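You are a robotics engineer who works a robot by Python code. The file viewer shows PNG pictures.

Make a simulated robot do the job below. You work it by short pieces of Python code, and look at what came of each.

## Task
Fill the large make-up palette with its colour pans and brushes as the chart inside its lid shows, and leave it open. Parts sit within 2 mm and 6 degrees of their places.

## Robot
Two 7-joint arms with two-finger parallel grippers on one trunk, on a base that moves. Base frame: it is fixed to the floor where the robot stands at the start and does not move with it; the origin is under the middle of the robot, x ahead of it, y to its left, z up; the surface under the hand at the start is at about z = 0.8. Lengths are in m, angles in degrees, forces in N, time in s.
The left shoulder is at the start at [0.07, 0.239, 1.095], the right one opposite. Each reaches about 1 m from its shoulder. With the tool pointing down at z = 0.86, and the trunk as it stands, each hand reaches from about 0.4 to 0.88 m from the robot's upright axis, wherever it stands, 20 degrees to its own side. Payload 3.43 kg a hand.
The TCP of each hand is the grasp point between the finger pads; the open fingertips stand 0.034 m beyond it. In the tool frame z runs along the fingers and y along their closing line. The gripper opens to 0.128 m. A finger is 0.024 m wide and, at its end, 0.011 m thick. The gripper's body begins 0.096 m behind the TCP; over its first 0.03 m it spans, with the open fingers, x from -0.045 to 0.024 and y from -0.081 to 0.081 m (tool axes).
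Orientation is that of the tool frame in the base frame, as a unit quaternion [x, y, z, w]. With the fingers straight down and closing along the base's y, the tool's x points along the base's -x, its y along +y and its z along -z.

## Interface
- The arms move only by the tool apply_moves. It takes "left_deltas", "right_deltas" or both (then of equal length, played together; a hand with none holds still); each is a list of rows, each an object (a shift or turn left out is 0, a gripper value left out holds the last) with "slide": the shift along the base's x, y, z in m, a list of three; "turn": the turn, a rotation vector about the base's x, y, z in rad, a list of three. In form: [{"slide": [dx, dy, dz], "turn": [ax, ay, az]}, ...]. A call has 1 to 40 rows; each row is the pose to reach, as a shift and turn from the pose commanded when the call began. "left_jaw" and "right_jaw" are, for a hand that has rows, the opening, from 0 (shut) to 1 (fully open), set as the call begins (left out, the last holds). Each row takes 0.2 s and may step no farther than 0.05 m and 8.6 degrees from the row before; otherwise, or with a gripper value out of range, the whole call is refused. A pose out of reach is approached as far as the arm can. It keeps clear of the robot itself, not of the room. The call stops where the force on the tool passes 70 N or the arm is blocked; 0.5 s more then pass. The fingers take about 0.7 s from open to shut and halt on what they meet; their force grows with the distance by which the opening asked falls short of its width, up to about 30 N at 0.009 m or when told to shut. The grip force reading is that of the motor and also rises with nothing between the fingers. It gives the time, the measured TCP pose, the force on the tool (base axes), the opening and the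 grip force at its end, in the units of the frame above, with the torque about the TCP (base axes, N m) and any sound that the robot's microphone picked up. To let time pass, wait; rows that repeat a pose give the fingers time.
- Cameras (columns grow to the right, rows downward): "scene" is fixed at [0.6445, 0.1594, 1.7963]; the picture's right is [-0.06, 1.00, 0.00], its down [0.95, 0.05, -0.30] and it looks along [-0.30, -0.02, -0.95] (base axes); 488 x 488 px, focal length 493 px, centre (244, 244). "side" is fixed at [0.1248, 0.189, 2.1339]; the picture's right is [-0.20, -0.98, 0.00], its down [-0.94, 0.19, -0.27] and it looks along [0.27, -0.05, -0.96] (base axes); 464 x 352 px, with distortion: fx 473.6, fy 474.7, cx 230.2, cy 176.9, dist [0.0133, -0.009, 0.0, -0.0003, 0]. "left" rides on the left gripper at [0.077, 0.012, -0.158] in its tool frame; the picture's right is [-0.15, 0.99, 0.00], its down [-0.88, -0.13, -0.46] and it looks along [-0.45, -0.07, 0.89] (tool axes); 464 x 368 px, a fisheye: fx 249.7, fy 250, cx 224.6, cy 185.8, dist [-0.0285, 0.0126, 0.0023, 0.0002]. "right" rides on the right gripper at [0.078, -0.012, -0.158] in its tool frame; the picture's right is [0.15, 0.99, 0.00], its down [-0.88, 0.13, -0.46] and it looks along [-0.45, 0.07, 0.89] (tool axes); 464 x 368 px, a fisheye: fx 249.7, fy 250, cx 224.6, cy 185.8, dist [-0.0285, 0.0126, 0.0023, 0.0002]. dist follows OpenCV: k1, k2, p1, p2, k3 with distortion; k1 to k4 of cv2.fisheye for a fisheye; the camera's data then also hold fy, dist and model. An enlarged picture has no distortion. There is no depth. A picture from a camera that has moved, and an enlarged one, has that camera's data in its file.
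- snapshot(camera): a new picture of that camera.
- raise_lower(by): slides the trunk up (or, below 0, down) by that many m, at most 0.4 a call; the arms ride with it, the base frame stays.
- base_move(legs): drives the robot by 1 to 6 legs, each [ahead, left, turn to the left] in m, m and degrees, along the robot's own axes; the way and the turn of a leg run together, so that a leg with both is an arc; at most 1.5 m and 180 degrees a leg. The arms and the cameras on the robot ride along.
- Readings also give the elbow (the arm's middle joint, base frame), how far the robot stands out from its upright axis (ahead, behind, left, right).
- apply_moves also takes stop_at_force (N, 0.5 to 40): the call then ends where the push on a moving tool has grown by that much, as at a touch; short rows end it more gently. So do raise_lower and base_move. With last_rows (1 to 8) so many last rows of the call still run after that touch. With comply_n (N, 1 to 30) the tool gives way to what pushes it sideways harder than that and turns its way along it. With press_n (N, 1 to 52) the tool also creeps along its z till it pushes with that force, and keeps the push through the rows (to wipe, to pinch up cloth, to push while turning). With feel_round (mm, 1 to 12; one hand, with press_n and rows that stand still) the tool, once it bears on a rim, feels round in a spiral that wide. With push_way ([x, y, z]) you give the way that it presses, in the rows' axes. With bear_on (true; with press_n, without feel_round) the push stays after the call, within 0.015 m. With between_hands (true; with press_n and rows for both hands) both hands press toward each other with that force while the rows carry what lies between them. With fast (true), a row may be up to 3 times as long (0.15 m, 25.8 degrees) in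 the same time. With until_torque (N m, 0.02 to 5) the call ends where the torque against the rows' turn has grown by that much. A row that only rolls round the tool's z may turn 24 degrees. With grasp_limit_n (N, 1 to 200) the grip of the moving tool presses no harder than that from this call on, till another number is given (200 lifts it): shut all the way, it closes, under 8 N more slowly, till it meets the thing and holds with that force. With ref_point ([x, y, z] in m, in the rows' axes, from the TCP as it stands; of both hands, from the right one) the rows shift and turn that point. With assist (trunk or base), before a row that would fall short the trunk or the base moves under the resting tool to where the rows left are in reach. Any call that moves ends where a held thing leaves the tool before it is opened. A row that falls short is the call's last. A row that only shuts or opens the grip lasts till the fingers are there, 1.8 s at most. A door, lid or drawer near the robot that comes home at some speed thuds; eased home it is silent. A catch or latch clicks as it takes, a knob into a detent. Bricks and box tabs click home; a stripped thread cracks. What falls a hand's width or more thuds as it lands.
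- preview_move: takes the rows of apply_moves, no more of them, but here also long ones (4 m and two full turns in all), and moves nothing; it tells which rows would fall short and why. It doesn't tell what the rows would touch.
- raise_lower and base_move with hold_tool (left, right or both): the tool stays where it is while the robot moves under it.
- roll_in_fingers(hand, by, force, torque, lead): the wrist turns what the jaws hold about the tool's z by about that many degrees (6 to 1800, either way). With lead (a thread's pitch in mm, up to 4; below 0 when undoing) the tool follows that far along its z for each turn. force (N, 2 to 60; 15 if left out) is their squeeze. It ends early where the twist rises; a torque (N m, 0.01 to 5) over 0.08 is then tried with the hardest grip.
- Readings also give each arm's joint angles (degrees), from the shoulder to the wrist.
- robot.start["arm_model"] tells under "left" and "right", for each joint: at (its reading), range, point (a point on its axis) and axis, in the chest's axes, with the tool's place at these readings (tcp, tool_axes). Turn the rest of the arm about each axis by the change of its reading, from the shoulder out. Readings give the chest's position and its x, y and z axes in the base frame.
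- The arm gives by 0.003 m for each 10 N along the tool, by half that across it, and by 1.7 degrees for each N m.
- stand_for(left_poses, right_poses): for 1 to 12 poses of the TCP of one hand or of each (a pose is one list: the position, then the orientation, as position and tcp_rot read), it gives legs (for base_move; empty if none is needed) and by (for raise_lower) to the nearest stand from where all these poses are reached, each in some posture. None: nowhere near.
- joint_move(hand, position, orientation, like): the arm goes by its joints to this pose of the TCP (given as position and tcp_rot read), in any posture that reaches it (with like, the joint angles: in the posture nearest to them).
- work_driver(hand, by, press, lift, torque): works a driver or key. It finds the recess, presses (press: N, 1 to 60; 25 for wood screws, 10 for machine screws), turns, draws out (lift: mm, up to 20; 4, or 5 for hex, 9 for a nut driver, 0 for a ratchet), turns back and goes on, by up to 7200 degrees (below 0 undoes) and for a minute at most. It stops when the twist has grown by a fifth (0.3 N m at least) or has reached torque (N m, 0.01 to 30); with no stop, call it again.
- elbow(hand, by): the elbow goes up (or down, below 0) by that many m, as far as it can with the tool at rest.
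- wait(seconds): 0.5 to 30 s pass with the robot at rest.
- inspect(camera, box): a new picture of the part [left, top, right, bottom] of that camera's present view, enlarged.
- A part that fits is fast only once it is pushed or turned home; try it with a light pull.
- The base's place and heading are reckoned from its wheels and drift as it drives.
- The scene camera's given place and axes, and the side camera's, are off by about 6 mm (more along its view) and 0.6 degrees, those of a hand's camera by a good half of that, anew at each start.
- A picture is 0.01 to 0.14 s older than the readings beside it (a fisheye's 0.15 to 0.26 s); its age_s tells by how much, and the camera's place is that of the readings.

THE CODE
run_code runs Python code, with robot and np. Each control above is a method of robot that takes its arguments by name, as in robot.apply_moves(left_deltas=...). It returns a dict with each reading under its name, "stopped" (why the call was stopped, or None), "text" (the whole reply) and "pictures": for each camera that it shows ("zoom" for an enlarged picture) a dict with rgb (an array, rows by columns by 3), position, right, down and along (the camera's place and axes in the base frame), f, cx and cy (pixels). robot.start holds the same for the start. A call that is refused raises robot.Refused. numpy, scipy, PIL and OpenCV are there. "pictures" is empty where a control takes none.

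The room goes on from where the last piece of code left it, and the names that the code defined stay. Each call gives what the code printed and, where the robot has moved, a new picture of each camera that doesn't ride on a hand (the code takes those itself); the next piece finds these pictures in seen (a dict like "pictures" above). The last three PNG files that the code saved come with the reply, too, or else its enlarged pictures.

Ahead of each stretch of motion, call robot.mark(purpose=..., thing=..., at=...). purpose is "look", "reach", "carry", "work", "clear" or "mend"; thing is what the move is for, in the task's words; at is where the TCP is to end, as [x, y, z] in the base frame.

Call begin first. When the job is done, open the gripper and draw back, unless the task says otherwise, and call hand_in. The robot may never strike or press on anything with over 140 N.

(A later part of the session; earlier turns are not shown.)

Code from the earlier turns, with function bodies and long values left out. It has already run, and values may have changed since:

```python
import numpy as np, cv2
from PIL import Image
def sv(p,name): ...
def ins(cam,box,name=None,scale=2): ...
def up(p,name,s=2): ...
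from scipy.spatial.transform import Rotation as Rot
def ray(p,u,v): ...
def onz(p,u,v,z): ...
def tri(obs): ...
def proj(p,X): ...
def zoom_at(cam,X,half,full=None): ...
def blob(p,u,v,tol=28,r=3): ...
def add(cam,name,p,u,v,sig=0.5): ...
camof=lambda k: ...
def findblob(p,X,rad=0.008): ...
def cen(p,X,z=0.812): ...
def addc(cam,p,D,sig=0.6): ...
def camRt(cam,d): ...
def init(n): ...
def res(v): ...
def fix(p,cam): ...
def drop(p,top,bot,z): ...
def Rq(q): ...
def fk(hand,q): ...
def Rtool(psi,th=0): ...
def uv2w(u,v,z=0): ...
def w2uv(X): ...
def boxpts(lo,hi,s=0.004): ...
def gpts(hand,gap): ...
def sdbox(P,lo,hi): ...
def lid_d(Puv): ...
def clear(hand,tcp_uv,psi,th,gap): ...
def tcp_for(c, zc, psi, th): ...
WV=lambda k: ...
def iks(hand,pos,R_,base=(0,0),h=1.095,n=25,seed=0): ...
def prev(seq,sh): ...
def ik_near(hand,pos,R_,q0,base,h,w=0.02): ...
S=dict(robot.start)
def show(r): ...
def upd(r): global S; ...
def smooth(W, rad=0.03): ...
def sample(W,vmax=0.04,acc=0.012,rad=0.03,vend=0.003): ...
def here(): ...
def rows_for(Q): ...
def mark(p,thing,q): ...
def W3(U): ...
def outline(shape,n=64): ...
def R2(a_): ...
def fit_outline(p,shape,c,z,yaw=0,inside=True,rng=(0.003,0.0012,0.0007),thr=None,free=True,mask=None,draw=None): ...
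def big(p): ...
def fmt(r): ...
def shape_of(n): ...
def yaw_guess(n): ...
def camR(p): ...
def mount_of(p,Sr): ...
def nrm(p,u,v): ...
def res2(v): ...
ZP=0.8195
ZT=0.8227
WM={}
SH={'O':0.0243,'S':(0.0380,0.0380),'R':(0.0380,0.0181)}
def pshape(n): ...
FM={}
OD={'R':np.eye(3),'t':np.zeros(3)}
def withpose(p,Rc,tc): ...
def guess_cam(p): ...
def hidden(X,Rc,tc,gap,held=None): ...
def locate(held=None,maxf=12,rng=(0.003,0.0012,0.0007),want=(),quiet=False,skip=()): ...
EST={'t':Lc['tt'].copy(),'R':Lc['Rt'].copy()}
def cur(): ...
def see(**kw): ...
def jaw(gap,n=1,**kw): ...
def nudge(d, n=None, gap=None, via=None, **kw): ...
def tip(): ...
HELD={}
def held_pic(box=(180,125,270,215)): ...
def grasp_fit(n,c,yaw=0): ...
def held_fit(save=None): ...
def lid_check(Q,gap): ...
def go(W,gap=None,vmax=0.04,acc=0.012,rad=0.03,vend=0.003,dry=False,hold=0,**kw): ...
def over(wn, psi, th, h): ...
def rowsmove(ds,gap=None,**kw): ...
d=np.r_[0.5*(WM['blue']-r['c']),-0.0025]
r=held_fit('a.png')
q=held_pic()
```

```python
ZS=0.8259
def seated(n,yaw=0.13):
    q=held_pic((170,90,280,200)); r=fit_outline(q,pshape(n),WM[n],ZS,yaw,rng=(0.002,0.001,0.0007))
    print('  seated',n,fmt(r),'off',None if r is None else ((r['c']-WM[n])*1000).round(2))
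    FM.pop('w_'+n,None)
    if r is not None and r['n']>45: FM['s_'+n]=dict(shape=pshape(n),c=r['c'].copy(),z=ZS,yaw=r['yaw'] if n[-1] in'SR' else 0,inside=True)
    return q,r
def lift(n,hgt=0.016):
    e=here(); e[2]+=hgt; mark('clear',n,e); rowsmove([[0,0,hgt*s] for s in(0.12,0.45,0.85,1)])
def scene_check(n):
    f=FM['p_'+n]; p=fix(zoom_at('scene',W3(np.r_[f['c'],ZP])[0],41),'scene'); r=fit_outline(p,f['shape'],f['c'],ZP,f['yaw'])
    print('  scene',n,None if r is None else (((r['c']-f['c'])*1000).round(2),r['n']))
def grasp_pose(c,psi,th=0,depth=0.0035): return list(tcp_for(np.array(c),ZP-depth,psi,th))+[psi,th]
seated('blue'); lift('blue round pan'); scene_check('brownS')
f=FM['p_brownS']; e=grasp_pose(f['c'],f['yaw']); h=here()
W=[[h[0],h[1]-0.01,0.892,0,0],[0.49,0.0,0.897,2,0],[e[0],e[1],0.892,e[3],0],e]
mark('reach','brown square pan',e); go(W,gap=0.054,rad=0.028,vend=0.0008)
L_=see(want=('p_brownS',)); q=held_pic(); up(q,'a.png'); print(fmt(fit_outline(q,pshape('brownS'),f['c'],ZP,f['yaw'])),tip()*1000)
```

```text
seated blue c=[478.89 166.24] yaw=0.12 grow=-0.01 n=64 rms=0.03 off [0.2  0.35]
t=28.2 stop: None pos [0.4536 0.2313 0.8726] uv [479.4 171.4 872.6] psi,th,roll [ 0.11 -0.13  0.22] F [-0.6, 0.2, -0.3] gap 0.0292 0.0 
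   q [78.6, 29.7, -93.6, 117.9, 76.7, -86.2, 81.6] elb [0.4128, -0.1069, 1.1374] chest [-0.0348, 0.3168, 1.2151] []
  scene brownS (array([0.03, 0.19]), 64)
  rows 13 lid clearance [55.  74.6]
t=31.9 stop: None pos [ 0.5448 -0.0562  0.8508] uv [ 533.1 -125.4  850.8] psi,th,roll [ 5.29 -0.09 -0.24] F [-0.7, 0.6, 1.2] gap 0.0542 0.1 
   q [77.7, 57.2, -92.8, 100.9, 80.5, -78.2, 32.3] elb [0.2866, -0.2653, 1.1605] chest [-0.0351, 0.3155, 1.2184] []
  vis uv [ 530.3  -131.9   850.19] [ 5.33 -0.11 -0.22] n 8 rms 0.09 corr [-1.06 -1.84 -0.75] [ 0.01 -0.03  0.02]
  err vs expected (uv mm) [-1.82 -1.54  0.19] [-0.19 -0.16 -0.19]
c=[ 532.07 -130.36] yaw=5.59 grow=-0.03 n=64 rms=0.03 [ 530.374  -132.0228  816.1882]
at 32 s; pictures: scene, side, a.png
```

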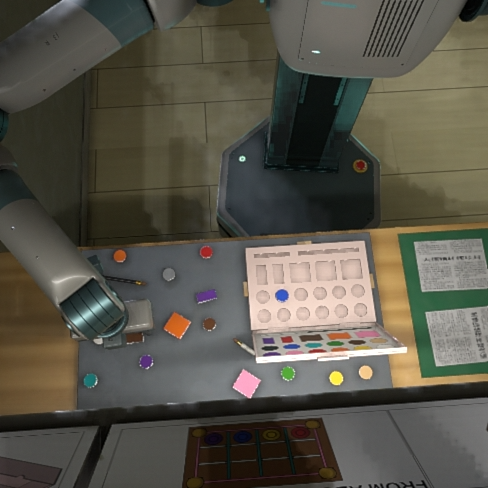

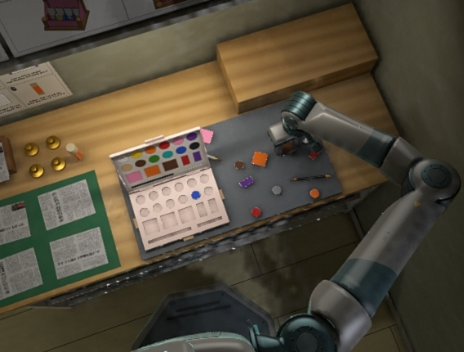

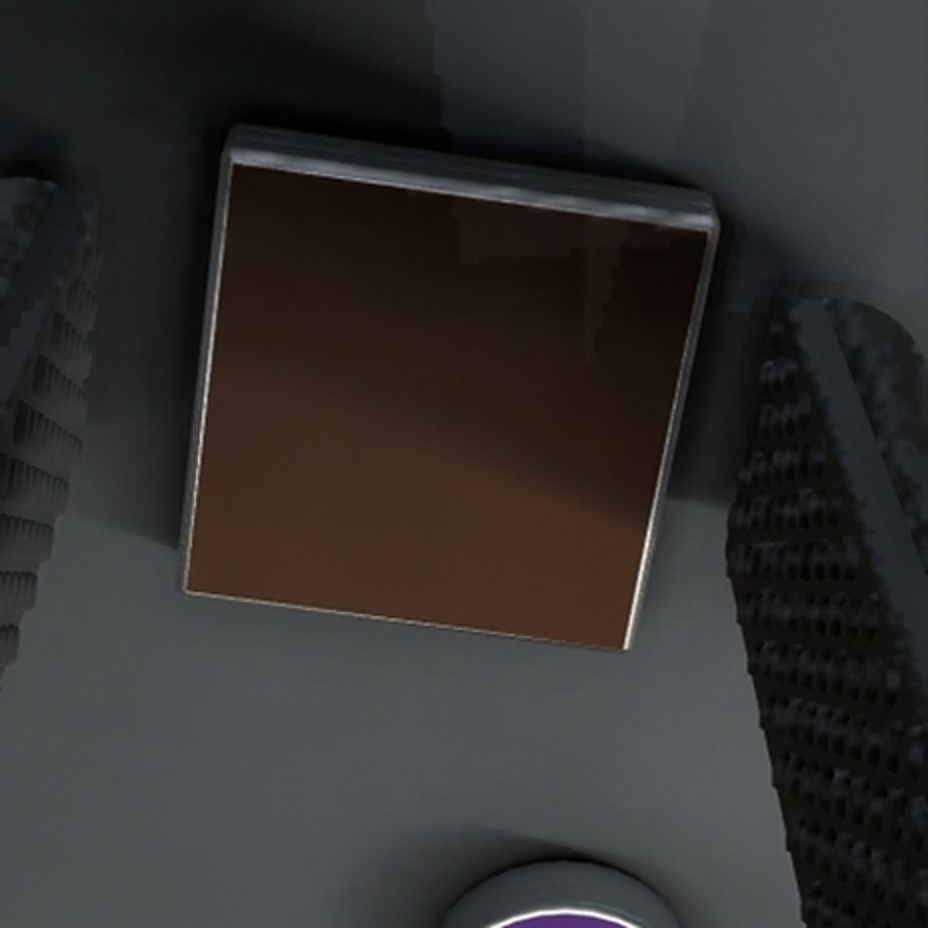

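```python
def hx(n): return (-0.021,0.021) if n[-1] in'SR' else (-0.014,0.014)
def grip(n,force=10,gap0=0.0):
    f=FM['p_'+n]; jaw(gap0,grasp_limit_n=force); see(held=hx(n),skip=('p_'+n,))
    h=here(); y=np.array([-np.sin(np.radians(h[3])),np.cos(np.radians(h[3]))]); c=f['c']+y*np.dot(tip()[:2]-f['c'],y)
    return grasp_fit(n,c,h[3] if n[-1] in'SR' else 0)
def status(wn,save=None):
    see(held=hx(HELD['n']),skip=('w_'+wn,)); r=held_fit(save); X=w2uv(EST['t']+EST['R']@HELD['T'])
    d=WM[wn]-r['c']; dy=((0.13-r['yaw']+45)%90-45) if wn[-1] in 'SR' else 0; b=X[2]-0.008-ZT
    print('  >> to well',(d*1000).round(2),'yaw %.2f bottom %.2f'%(dy,b*1000)); return d,dy,b
r=grip('brownS'); h=here(); e=over('brownS',0.13-HELD['dyaw'],0,0.002)
W=[[h[0],h[1],0.888,h[3],0],[0.46,0.05,0.893,2,0],[e[0],e[1],0.886,e[3],0],e]
mark('carry','brown square pan',e); go(W,rad=0.025,vend=0.0006,hold=1)
d,dy,b=status('brownS','a.png')
```

```text
t=33.2 stop: None pos [ 0.5447 -0.0562  0.8511] uv [ 533.  -125.4  851.1] psi,th,roll [5.29 0.11 0.01] F [0.2, 0.5, 0.5] gap 0.0394 8.0 
   q [77.7, 57.2, -92.8, 100.8, 80.6, -78.4, 32.2] elb [0.2835, -0.2626, 1.1644] chest [-0.035, 0.3155, 1.2184] []
  vis uv [ 530.17 -131.16  851.29] [ 5.34  0.05 -0.13] n 7 rms 0.11 corr [-0.25 -0.25  0.73] [-0.02 -0.04 -0.1 ]
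  err vs expected (uv mm) [-0.13  0.74  1.1 ] [0.05 0.18 0.01]
  held c=[ 532.04 -131.19] yaw=5.34 grow=-0.04 n=64 rms=0.03 tool [-1.89 -0.13 31.79] dyaw -0.00
  rows 16 lid clearance [79.9 99.6]
t=36.6 stop: None pos [0.4058 0.2674 0.8645] uv [436.7 213.3 864.5] psi,th,roll [0.45 0.09 0.35] F [0.0, 0.1, -0.6] gap 0.0394 7.9 
   q [76.3, 24.9, -94.3, 122.6, 73.9, -88.0, 90.9] elb [0.4205, -0.0743, 1.1221] chest [-0.0356, 0.3187, 1.2193] []
  vis uv [435.32 207.27 865.84] [0.24 0.09 0.19] n 6 rms 0.07 corr [0.66 1.26 1.1 ] [-0.08 -0.02 -0.24]
  err vs expected (uv mm) [3.73 0.32 1.36] [0.17 0.11 0.11]
  held c=[437.22 207.28] yaw=0.11 grow=-0.04 n=64 rms=0.03 shift in hand [0.05 0.02] bottom over tray 3.35
  >> to well [-3.74 -0.45] yaw 0.02 bottom 3.35
at 37 s; pictures: scene, side, a.png
```

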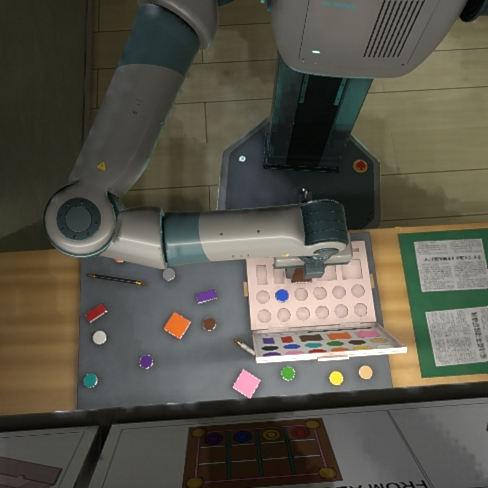

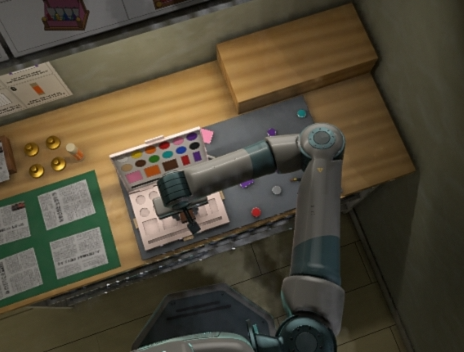

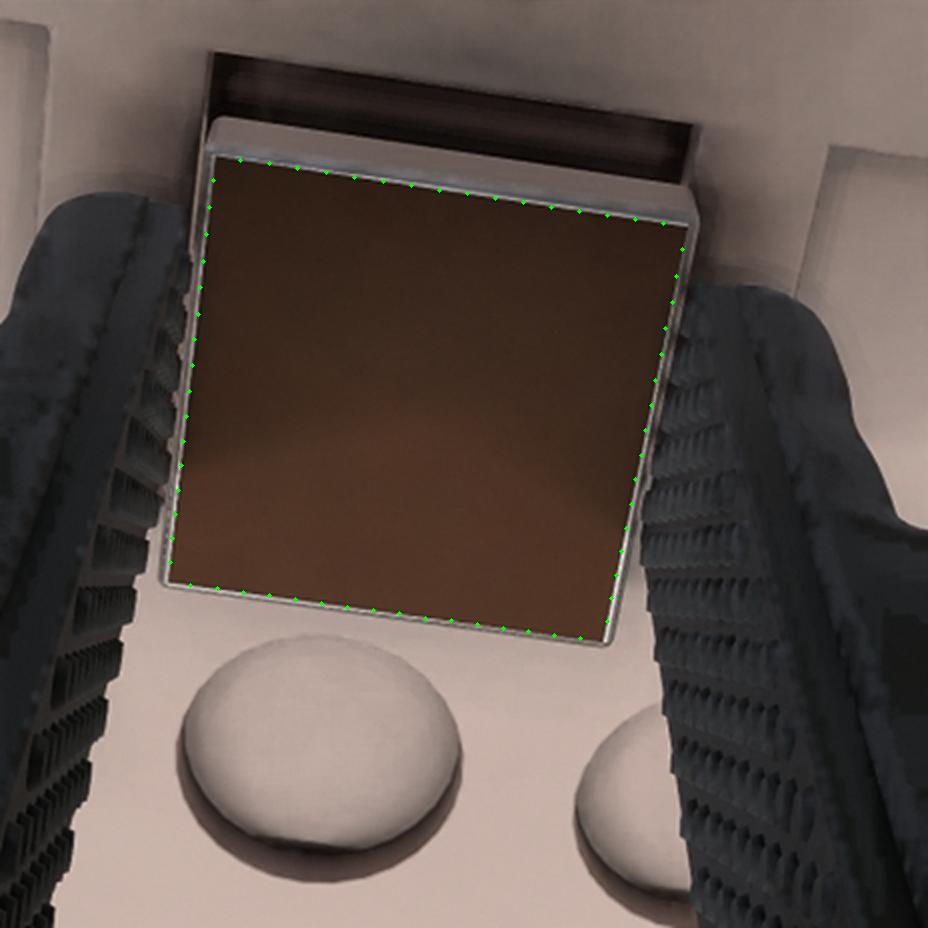

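```python
def fine(ds,dy=0,**kw):
    rows=[{'slide':[float(x) for x in uv2w(*q)],'turn':[0.,0.,float(np.radians(dy)*min(1,(i+1)/2))]} for i,q in enumerate(ds)]
    tb=np.array(S['right_position']); r=robot.apply_moves(right_deltas=rows,**kw); globals()['S']=r
    print('  move',(np.array(ds[-1])*1000).round(2),'stop' if r['stopped'] else '', 'F',r['right_force'],'gap',r['right_finger_gap'])
    EST['t']=EST['t']+(uv2w(*ds[-1]) if r['stopped'] is None else np.array(r['right_position'])-tb); EST['R']=Rot.from_euler('z',dy,degrees=True).as_matrix()@EST['R']; return r
def lowtip():
    return min((EST['t']+EST['R']@[x,0,0.034])[2] for x in(0.012,-0.012))-ZT
def insert(wn,st_,thing,tipmin=0.0012,maxit=6,stat=None):
    stat=stat or status; d,dy,b=st_
    for it in range(maxit):
        goal=max(b-(lowtip()-tipmin),-0.0042)
        if b<-0.0009 and b<goal+0.0012: print('  IN, bottom %.2f tip %.2f'%(b*1000,lowtip()*1000)); return True
        dy=dy if abs(dy)>0.35 else 0; e=np.linalg.norm(d)
        if b<-0.0006:
            D=np.r_[0.5*d,goal-b]; n=max(2,int(np.ceil(abs(D[2])/0.0012))); ds=[D*(i+1)/n for i in range(n)]; kw=dict(stop_at_force=4)
        elif e>0.0015 or b>0.003:
            D=np.r_[d,min(0.0008-b,0)]; ds=[D*s for s in(0.4,0.8,0.96,1)]; kw={}
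        else:
            dz=goal-b; n=max(2,int(np.ceil(abs(dz)/0.0012))); ds=[np.r_[d*0.7,0],np.r_[d,0]] if e>0.0004 else []
            ds+=[np.r_[d,dz*(i+1)/n] for i in range(n)]; kw=dict(stop_at_force=3)
        mark('carry',thing,here()[:3]+ds[-1]); fine(ds,dy,**kw)
        d,dy,b=stat(wn,'a.png')
    goal=max(b-(lowtip()-tipmin),-0.0042)
    return b<-0.0009 and b<goal+0.0012
ok=insert('brownS',(d,dy,b),'brown square pan'); print(ok)
```

```text
move [-3.74 -0.45 -2.55]  F [1.7, -0.1, 2.7] gap 0.0394
  vis uv [430.61 207.7  862.43] [ 0.28 -0.04  0.24] n 6 rms 0.04 corr [ 1.28  0.1  -0.14] [-0.05 -0.01 -0.08]
  err vs expected (uv mm) [-0.97  0.88 -0.86] [ 0.07 -0.12  0.04]
  held c=[432.98 207.75] yaw=0.06 grow=0.01 n=64 rms=0.04 shift in hand [0.45 0.04] bottom over tray -0.05
  >> to well [ 0.51 -0.93] yaw 0.07 bottom -0.05
  move [ 0.51 -0.93 -4.15]  F [2.5, -0.4, 0.6] gap 0.0394
  vis uv [430.6  206.65 857.99] [ 0.24 -0.15  0.22] n 6 rms 0.06 corr [0.33 0.69 0.04] [-0.03  0.   -0.  ]
  err vs expected (uv mm) [-0.53 -0.12 -0.3 ] [-0.01 -0.11 -0.04]
  held c=[433.45 206.71] yaw=0.17 grow=0.01 n=64 rms=0.05 shift in hand [0.88 0.06] bottom over tray -4.49
  >> to well [0.03 0.11] yaw -0.04 bottom -4.49
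  IN, bottom -4.49 tip 1.26
True
at 39 s; pictures: scene, side, a.png
```

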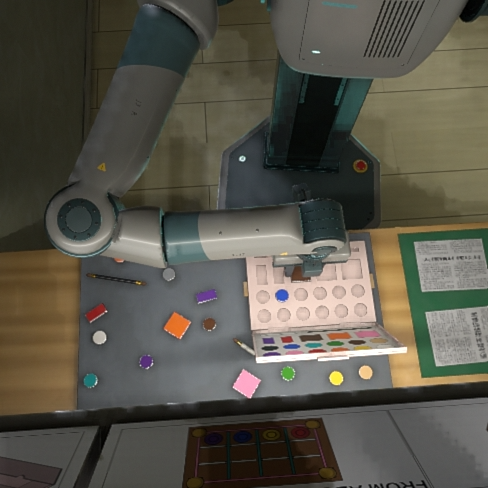

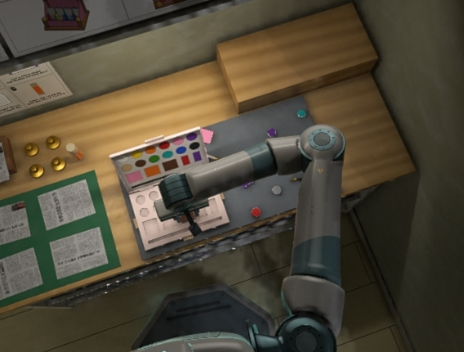

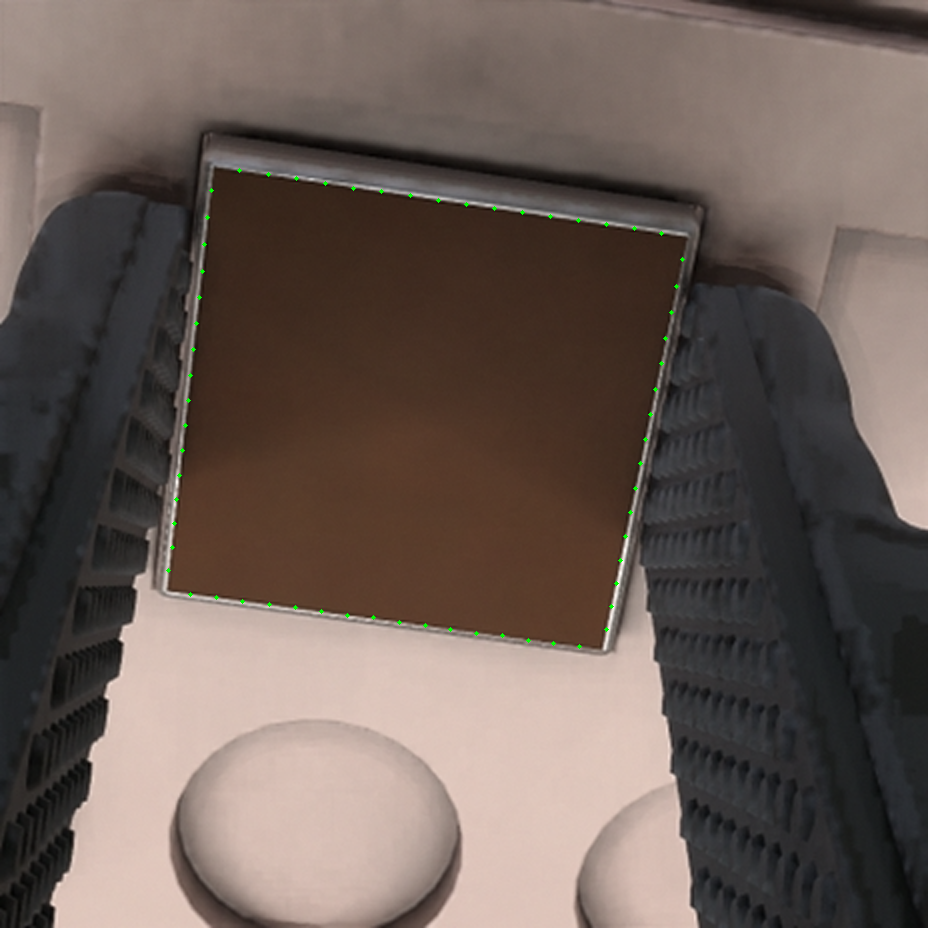

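```python
def release(n,thing,gap):
    mark('clear',thing,here()); jaw(gap); see(held=hx(n),skip=('w_'+n,)); q,r=seated(n); up(q,'a.png'); return r
r=release('brownS','brown square pan',0.0435)
```

```text
t=39.7 stop: None pos [0.401  0.2652 0.8574] uv [431.6 211.8 857.4] psi,th,roll [ 0.34 -0.02  0.23] F [-0.4, -1.0, -0.1] gap 0.0435 0.0 
   q [75.5, 25.0, -94.8, 123.3, 72.8, -87.9, 91.6] elb [0.4235, -0.0773, 1.1161] chest [-0.0358, 0.3188, 1.2193] []
  vis uv [429.2  207.24 857.84] [0.21 0.02 0.11] n 5 rms 0.08 corr [0.22 1.04 0.82] [-0.08 -0.02 -0.12]
  err vs expected (uv mm) [-1.4   0.58 -0.15] [-0.13  0.15 -0.03]
  seated brownS c=[433.42 207.21] yaw=0.07 grow=0.01 n=64 rms=0.04 off [-0.06  0.38]
at 40 s; pictures: scene, side, a.png
```

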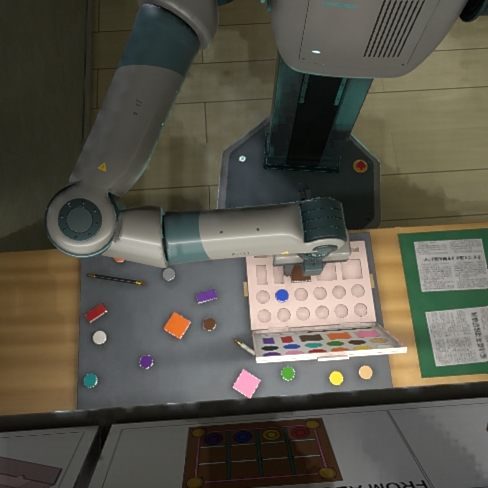

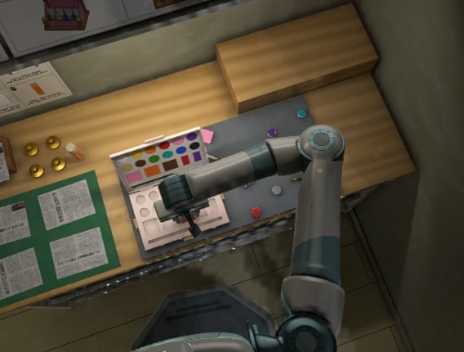

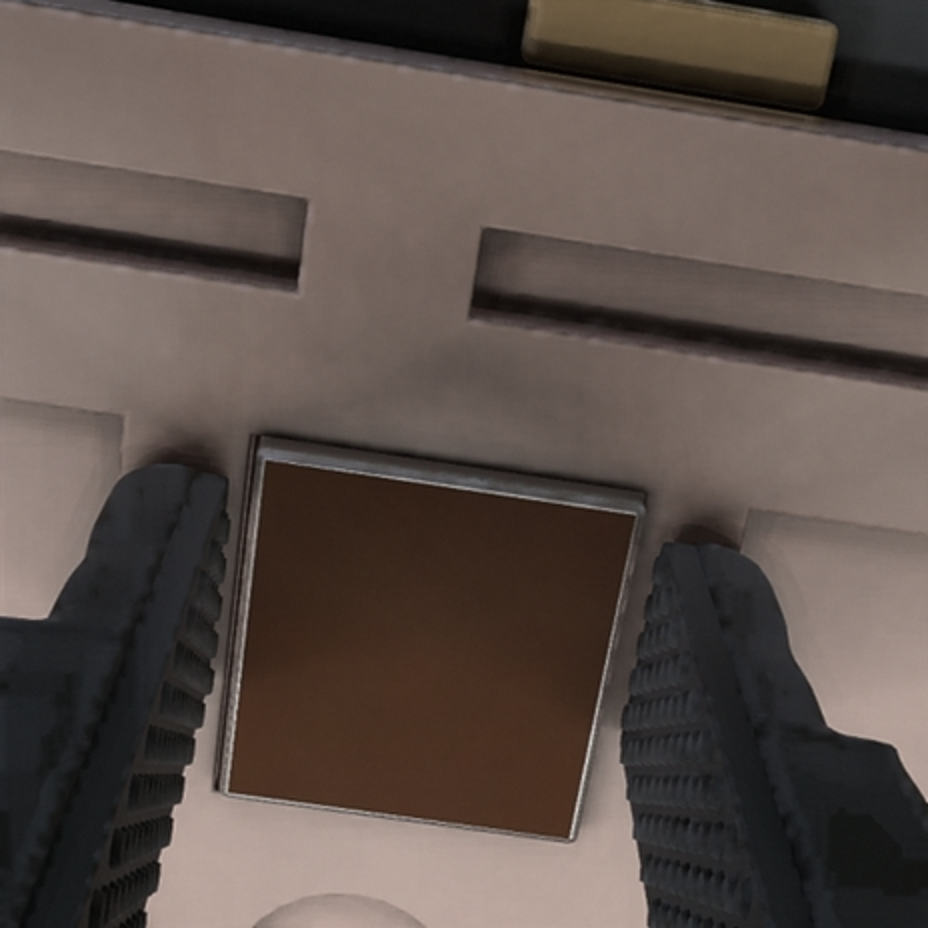

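```python
LOG=[]; CE=np.zeros(3)
_see=see
def see(**kw):
    global CE
    t0=EST['t'].copy(); L_=_see(**kw); CE=CE+w2uv(EST['t']-t0); print('  cum servo err',(CE*1000).round(2)); return L_
CE=np.array([-1.12,0.86,1.34])/1000
f=FM['p_pinkS']; print(f['yaw'])
for th in(0,3,5,8): print(th,clear('right',np.array(grasp_pose(f['c'],f['yaw'],th)[:3]),f['yaw'],th,0.052))
e=grasp_pose(f['c'],f['yaw'],4); print(e)
h=here(); h[2]+=0.016
W=[[h[0],h[1]-0.01,0.892,0,0],[0.47,0.03,0.897,-8,0],[0.57,-0.025,0.897,-20,2],[0.665,0.03,0.895,e[3],4],[e[0]+0.008,e[1]-0.003,0.885,e[3],4],e]
Q=sample([h]+W,0.04,0.012,0.028,0.0008); print(len(Q),lid_check(Q,0.052))
```

```text
-36.303261942482266
0 (np.float64(0.030953166458366516), np.float64(0.006409416013895638))
3 (np.float64(0.035029441793794934), np.float64(0.01276465134533882))
5 (np.float64(0.03555665985056277), np.float64(0.013935684890141858))
8 (np.float64(0.039675920690403634), np.float64(0.01966993974446957))
[np.float64(0.6401863994560297), np.float64(0.08597075061759128), np.float64(0.8507542553937636), np.float64(-36.303261942482266), 4]
17 [35.1 12.8]
at 40 s; pictures: none, as the robot has not moved
```

```python
lift('brown square pan'); scene_check('pinkS')
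f=FM['p_pinkS']; e=grasp_pose(f['c'],f['yaw'],5,0.004); h=here()
W=[[h[0],h[1]-0.01,0.892,0,0],[0.47,0.03,0.897,-8,0],[0.57,-0.025,0.897,-20,2],[0.665,0.03,0.895,e[3],5],[e[0]+0.008,e[1]-0.004,0.882,e[3],5],e]
Q=sample([h]+W,0.04,0.012,0.028,0.0008)
# fingertips against the riser
print('riser',min(sdbox(gpts('right',0.054)[0]@Rtool(q[3],q[4]).T+q[:3],[0.677,-0.5,0.8],[0.9,-0.033,0.888]).min() for q in Q))
mark('reach','pink square pan',e); go(W,gap=0.054,rad=0.028,vend=0.0008)
L_=see(want=('p_pinkS',)); up(L_['full'],'b.png'); q=held_pic(); up(q,'a.png'); print(fmt(fit_outline(q,pshape('pinkS'),f['c'],ZP,f['yaw'])),tip()*1000,(lowtip()+ZT-ZP)*1000)
```

```text
t=40.9 stop: None pos [0.4009 0.2638 0.8733] uv [431.3 210.4 873.3] psi,th,roll [0.22 0.1  0.24] F [-0.6, -0.6, 0.9] gap 0.0435 0.0 
   q [76.7, 25.2, -93.7, 124.1, 74.6, -88.8, 91.9] elb [0.4186, -0.0788, 1.1215] chest [-0.0356, 0.3188, 1.2193] []
  scene pinkS (array([0.13, 0.04]), 38)
riser 0.04099628959871218
  rows 17 lid clearance [36.4 14. ]
t=44.6 stop: None pos [0.6241 0.1732 0.8488] uv [641.1  92.  848.8] psi,th,roll [-36.1    4.89  -0.31] F [0.1, -0.9, 0.4] gap 0.0544 0.1 
   q [78.5, 27.3, -90.8, 81.2, 85.6, -83.2, 82.9] elb [0.4199, -0.0912, 1.1326] chest [-0.0344, 0.3175, 1.2149] []
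  vis uv [639.64  85.63 851.79] [-36.26   5.04  -0.35] n 2 rms 0.02 corr [ 1.09 -0.98  2.24] [-0.01 -0.   -0.05]
  cum servo err [-1.12  0.86  1.34]
c=[641.02  83.75] yaw=-41.37 grow=-2.27 n=19 rms=0.11 [637.0758  88.256  816.5459] -4.0000000000000036
at 45 s; pictures: scene, side, b.png, a.png
```

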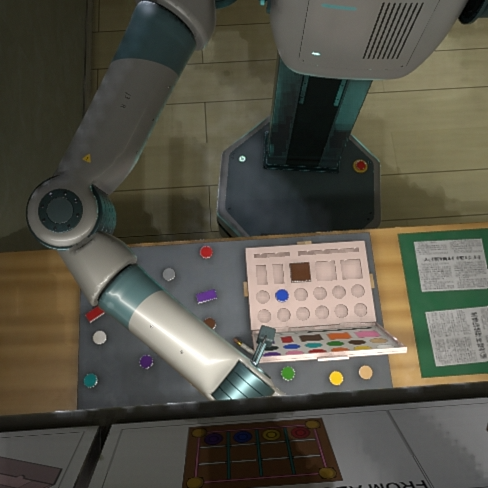

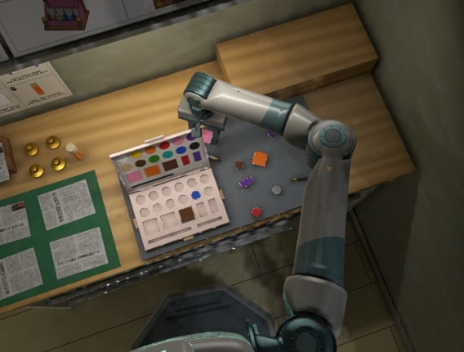

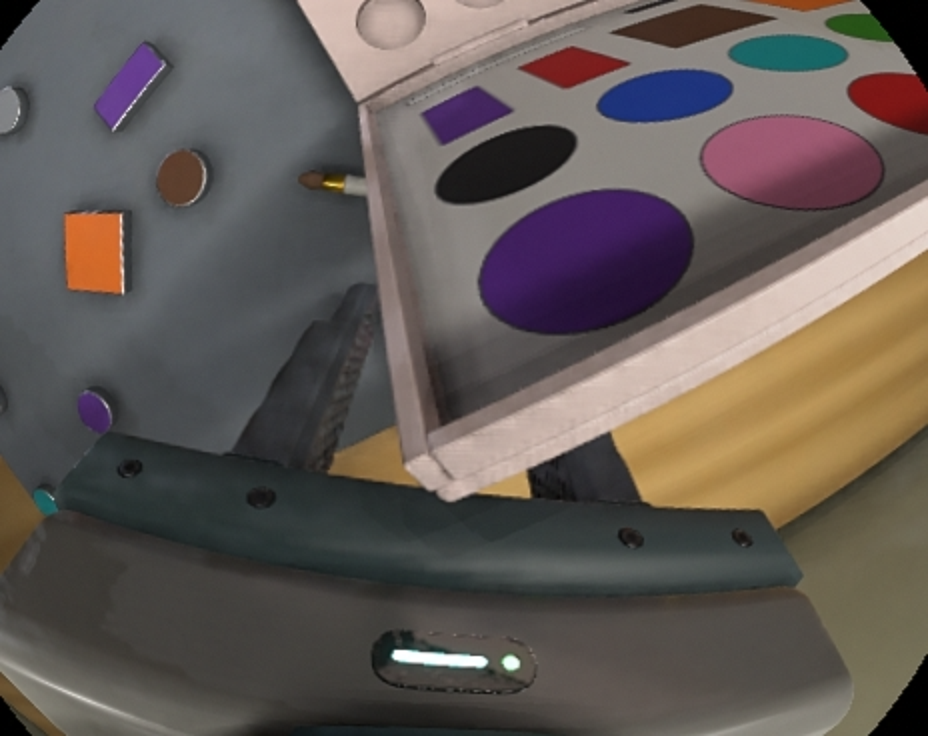

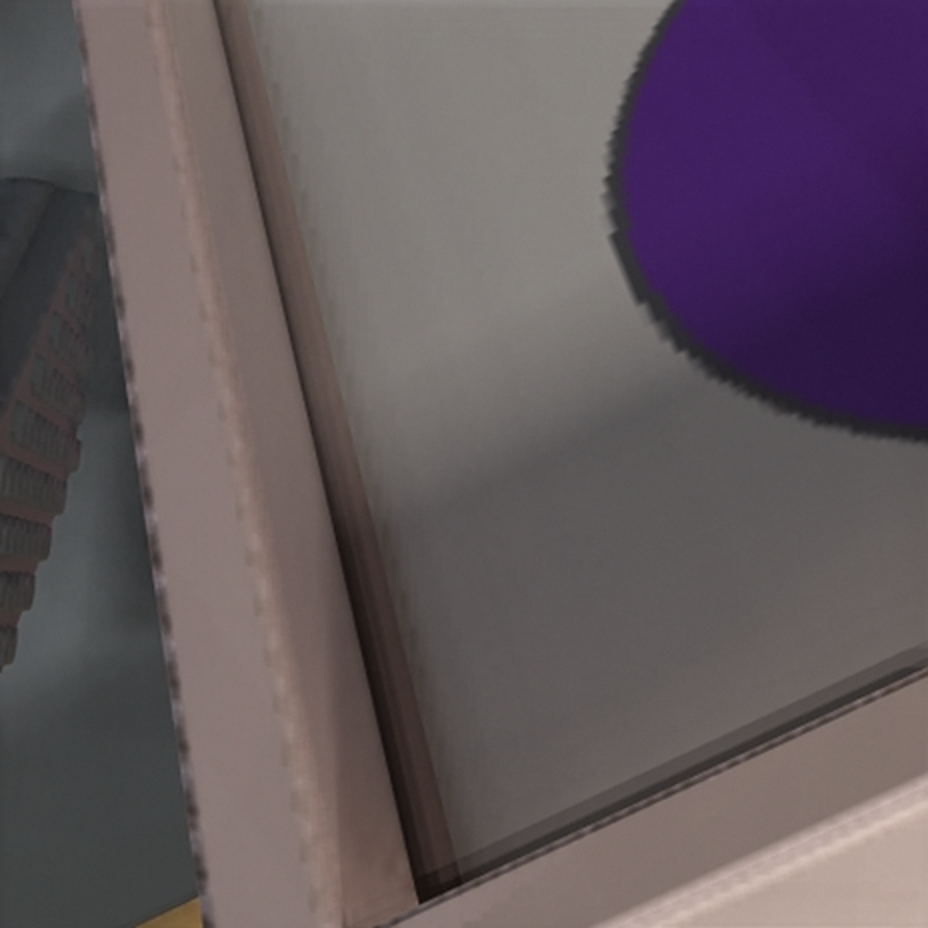

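```python
def see(minn=2,**kw):
    global CE
    L_=locate(**kw)
    if L_['n']>=minn:
        er=w2uv(L_['tt']-EST['t']); CE=CE+er
        print('  err',(er*1000).round(2),np.degrees(Rot.from_matrix(L_['Rt']@EST['R'].T).as_rotvec()).round(2),'cum',(CE*1000).round(2))
        EST['t'],EST['R']=L_['tt'].copy(),L_['Rt'].copy()
        if L_['n']>=4: OD['t']=OD['t']+0.25*L_['corr'][:3]
    return L_
FM['p_grey']['c']
jaw(0.0,grasp_limit_n=10); L_=see(held=hx('pinkS'),skip=('p_pinkS',)); print(list(L_['fits']),(lowtip()+ZT-ZP)*1000)
f=FM['p_pinkS']; h=here(); y=np.array([-np.sin(np.radians(h[3])),np.cos(np.radians(h[3]))]); c_=f['c']+y*np.dot(tip()[:2]-f['c'],y)
HELD.update(n='pinkS',T=EST['R'].T@(W3(np.r_[c_,ZP])[0]-EST['t']),dyaw=0.0,th=h[4]); print(HELD); FM.pop('p_pinkS')
ins('side',[180,100,240,145],'a.png')
```

```text
t=46.4 stop: None pos [0.6241 0.1733 0.8492] uv [641.1  92.1 849.2] psi,th,roll [-36.21   4.86  -0.42] F [-0.7, -0.6, -1.3] gap 0.0392 7.9 
   q [78.5, 27.3, -90.8, 81.2, 85.5, -83.3, 83.0] elb [0.4199, -0.0912, 1.1326] chest [-0.0344, 0.3175, 1.2149] []
  vis uv [638.88  85.85 849.22] [-36.33   5.04  -0.45] n 2 rms 0.01 corr [-0.31 -1.65  0.19] [-0.    0.   -0.04]
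  err [-0.59 -0.65 -1.2 ] [-0.38  0.26  0.01] cum [-1.71  0.21  0.14]
['p_brown', 'p_orangeS'] -5.205639168255893
{'n': 'pinkS', 'T': array([-0.0057, -0.    ,  0.0293]), 'dyaw': 0.0, 'grow': np.float64(-3.811646513301068e-05), 'th': np.float64(5.043410071714819)}
at 46 s; pictures: scene, side, a.png
```

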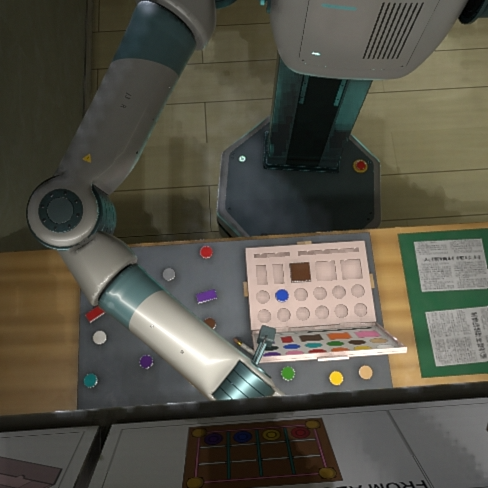

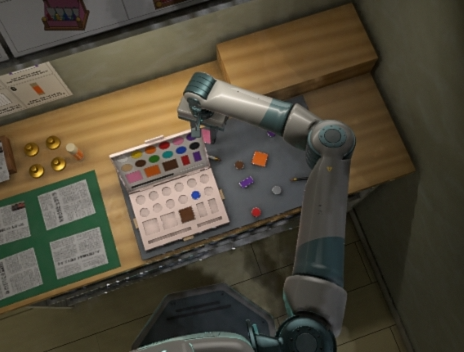

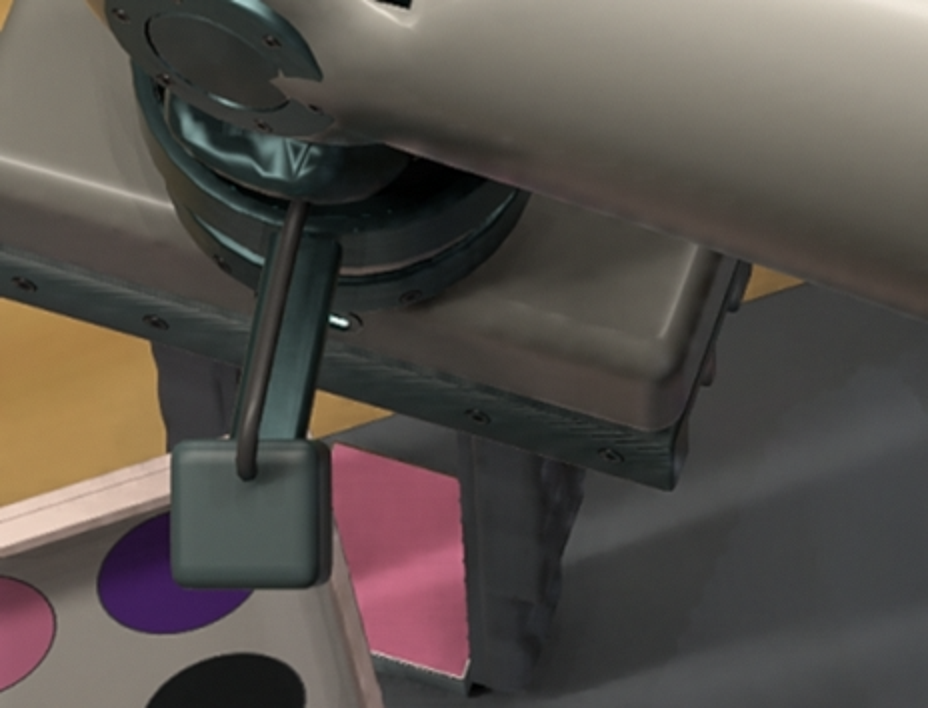

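```python
p=fix(robot.inspect(camera='side',box=[170,90,250,151])['pictures']['zoom'],'side'); im=big(p)
t,R_=cur()
def drawbox(im,p,lo,hi,col):
    C=np.array([[x,y,z] for x in(lo[0],hi[0]) for y in(lo[1],hi[1]) for z in(lo[2],hi[2])]); px=(2*proj(p,t+C@R_.T)).astype(int)
    for i in range(8):
        for j in range(i):
            if bin(i^j).count('1')==1: cv2.line(im,tuple(map(int,px[i])),tuple(map(int,px[j])),col,1)
drawbox(im,p,[-0.025,-0.064,-0.17],[0.025,0.064,-0.096],(0,255,0)); drawbox(im,p,[-0.024,-0.081,-0.126],[0.024,0.081,-0.096],(255,255,0)); drawbox(im,p,[0.064,-0.028,-0.188],[0.1,0.004,-0.15],(255,0,0)); drawbox(im,p,[-0.012,-0.0306,0],[0.012,-0.0196,0.034],(0,255,255))
Image.fromarray(im).save('a.png')
```

```text
at 46 s; pictures: a.png
```

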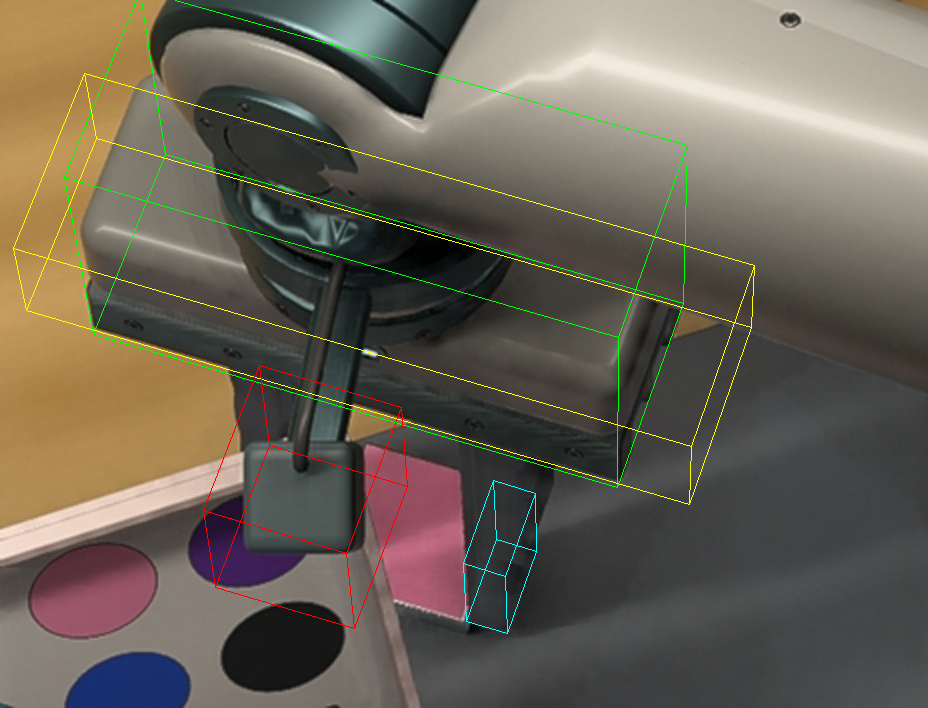

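```python
h=here(); e=over('pinkS',0.13,5,0.003); e[0]-=0.001
W=[[h[0]+0.008,h[1]-0.004,0.884,h[3],5],[0.665,0.03,0.895,h[3],5],[0.57,-0.025,0.897,-20,5],[0.455,0.04,0.897,-8,5],[e[0],e[1],0.889,e[3],5],e]
mark('carry','pink square pan',e); go(W,rad=0.028,vend=0.0006,hold=1)
d,dy,b=status('pinkS','a.png')
upd(robot.wait(seconds=1.0)); d,dy,b=status('pinkS','a.png')
```

```text
rows 21 lid clearance [33.7 14.6]
t=51.0 stop: None pos [0.3871 0.3691 0.8642] uv [431.1 316.6 864.2] psi,th,roll [0.13 4.8  0.31] F [-0.4, 0.3, -0.5] gap 0.0392 8.0 
   q [76.6, 10.4, -94.3, 112.4, 79.8, -88.0, 95.2] elb [0.4496, 0.0351, 1.1172] chest [-0.035, 0.318, 1.216] []
  vis uv [430.08 311.7  864.  ] [-0.08  4.91  0.24] n 7 rms 0.13 corr [ 1.06  1.12 -0.41] [ 0.02  0.03 -0.16]
  err [0.94 0.7  0.59] [ 0.24 -0.06 -0.23] cum [-0.76  0.9   0.73]
  held c=[433.71 311.71] yaw=-0.33 grow=-0.02 n=60 rms=0.05 shift in hand [ 0.46 -0.07] bottom over tray 3.59
  >> to well [-0.45 -0.73] yaw 0.46 bottom 3.59
t=52.0 stop: None pos [0.3882 0.3681 0.8642] uv [432.1 315.5 864.2] psi,th,roll [0.13 4.8  0.31] F [0.1, 0.5, -1.2] gap 0.0392 7.5 
   q [76.7, 10.4, -94.3, 112.4, 79.9, -88.1, 95.2] elb [0.4496, 0.0351, 1.1172] chest [-0.035, 0.318, 1.216] []
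  vis uv [429.95 311.51 864.42] [-0.05  4.81  0.22] n 7 rms 0.12 corr [-0.51 -0.19 -0.6 ] [-0.02  0.   -0.06]
  err [-0.13 -0.19  0.42] [ 0.   -0.1   0.02] cum [-0.89  0.71  1.15]
  held c=[433.64 311.51] yaw=-0.32 grow=-0.01 n=62 rms=0.06 shift in hand [ 0.47 -0.07] bottom over tray 4.02
  >> to well [-0.38 -0.54] yaw 0.45 bottom 4.02
at 52 s; pictures: scene, side, a.png
```

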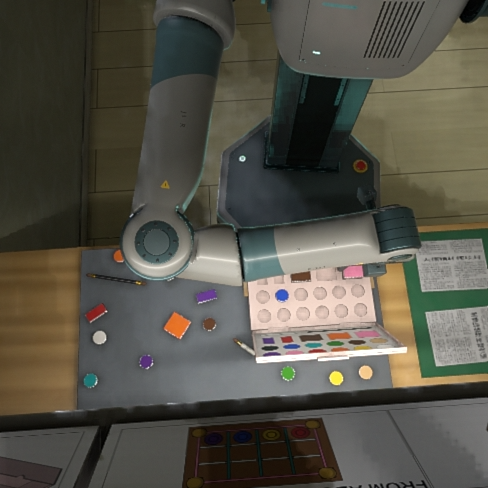

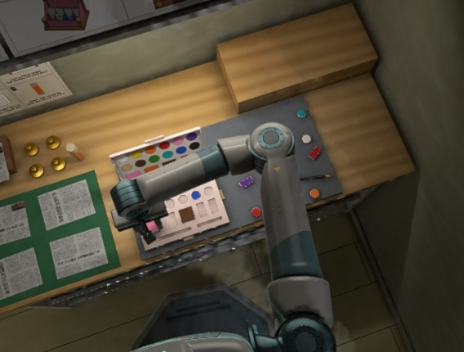

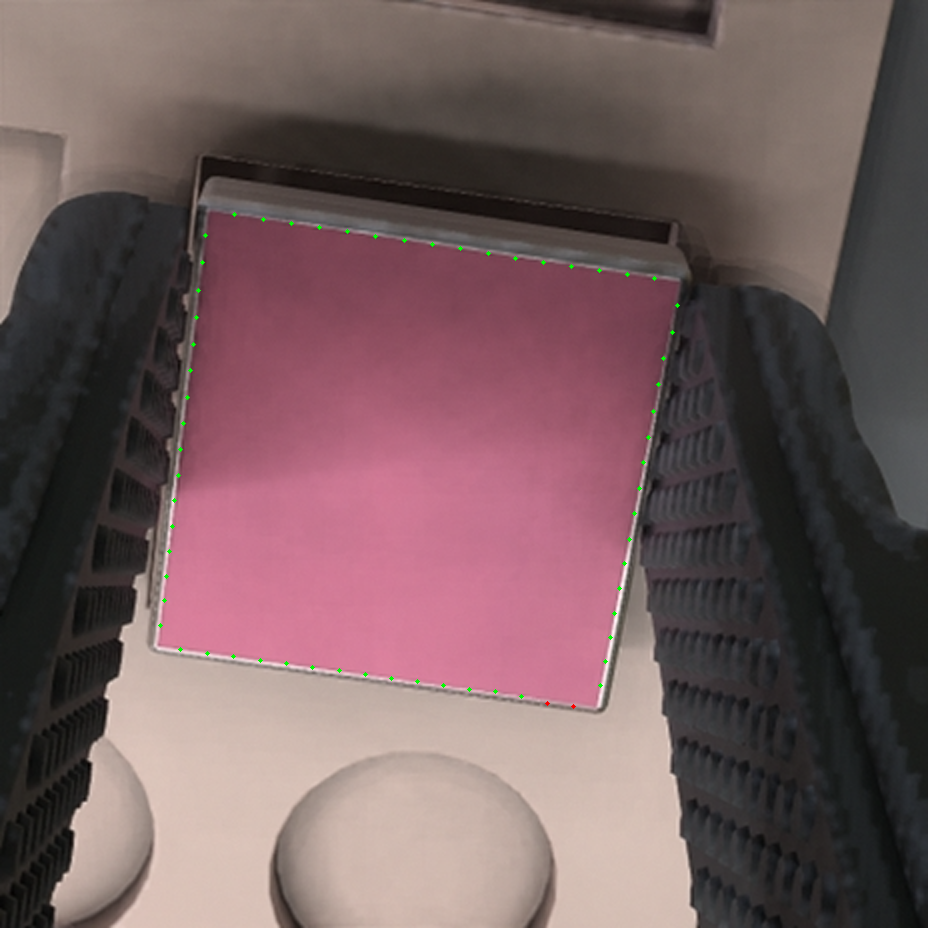

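```python
def insert(wn,st_,thing,tipmin=0.001,maxit=6,stat=None):
    stat=stat or status; d,dy,b=st_
    for it in range(maxit+1):
        goal=max(b-(lowtip()-tipmin),-0.004)
        if b<-0.001 and b<goal+0.0012: print('  IN, bottom %.2f tip %.2f'%(b*1000,lowtip()*1000)); return True
        if it==maxit: return False
        dy=dy if abs(dy)>0.3 else 0; e=np.linalg.norm(d)
        if b<-0.0006:
            D=np.r_[0.4*d,goal-b]; n=max(2,int(np.ceil(abs(D[2])/0.0012))); ds=[D*(i+1)/n for i in range(n)]; kw=dict(stop_at_force=4)
        elif e>0.0015 or (b>0.003 and e>0.0005):
            D=np.r_[d*(0.85 if e>0.0015 else 1),min(0.0014-b,0)]; ds=[D*s for s in(0.45,0.85,0.97,1)]; kw={}
        else:
            dz=goal-b; n=max(2,int(np.ceil(abs(dz)/0.0012))); ds=[np.r_[d*0.7,0],np.r_[d,0]] if e>0.0004 else []
            ds+=[np.r_[d,dz*(i+1)/n] for i in range(n)]; kw=dict(stop_at_force=3)
        mark('carry',thing,here()[:3]+ds[-1]); fine(ds,dy,**kw)
        d,dy,b=stat(wn,'a.png')
ok=insert('pinkS',(d,dy,b),'pink square pan'); print(ok)
```

```text
move [-0.38 -0.54 -2.62]  F [-0.2, 0.5, 0.2] gap 0.0392
  vis uv [430.11 312.3  861.81] [0.47 4.89 0.19] n 7 rms 0.13 corr [-1.41  0.12  0.13] [-0.03  0.   -0.03]
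  err [0.54 1.33 0.  ] [-0.05  0.08  0.08] cum [-0.36  2.05  1.15]
  held c=[433.75 312.32] yaw=0.20 grow=-0.01 n=61 rms=0.06 shift in hand [ 0.47 -0.06] bottom over tray 1.40
  >> to well [-0.49 -1.35] yaw -0.07 bottom 1.40
  move [-0.49 -1.35 -3.21] stop F [0.0, -0.5, 0.2] gap 0.0392
  vis uv [429.87 310.01 860.09] [0.48 4.87 0.25] n 7 rms 0.13 corr [ 0.57 -0.29 -0.45] [-0.05 -0.   -0.03]
  err [-1.84 -1.38  0.18] [ 0.06 -0.01  0.01] cum [-2.2   0.66  1.33]
  held c=[433.62 310.1 ] yaw=0.36 grow=0.00 n=60 rms=0.04 shift in hand [ 0.57 -0.02] bottom over tray -0.32
  >> to well [-0.36  0.87] yaw -0.23 bottom -0.32
  move [-0.36  0.87 -1.49]  F [0.2, 1.3, 2.3] gap 0.0392
  vis uv [429.9  310.21 860.31] [0.49 4.91 0.25] n 7 rms 0.14 corr [-0.47 -1.21  0.92] [-0.07 -0.01 -0.14]
  err [ 0.39 -0.67  1.72] [-0.    0.03  0.01] cum [-1.8  -0.    3.05]
  held c=[433.63 310.28] yaw=0.36 grow=0.00 n=60 rms=0.05 shift in hand [ 0.57 -0.05] bottom over tray -0.10
  >> to well [-0.38  0.69] yaw -0.23 bottom -0.10
  move [-0.38  0.69 -1.71]  F [0.9, -0.5, -0.6] gap 0.0392
  vis uv [429.36 311.06 858.6 ] [0.47 4.8  0.22] n 7 rms 0.13 corr [-0.02  0.03  1.77] [-0.04  0.   -0.14]
  err [-0.16  0.16  0.  ] [-0.01 -0.11 -0.02] cum [-1.97  0.15  3.05]
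  held c=[433.16 311.12] yaw=0.36 grow=0.01 n=59 rms=0.04 shift in hand [ 0.58 -0.04] bottom over tray -1.80
  >> to well [ 0.1  -0.15] yaw -0.23 bottom -1.80
  IN, bottom -1.80 tip 1.02
True
at 57 s; pictures: scene, side, a.png
```

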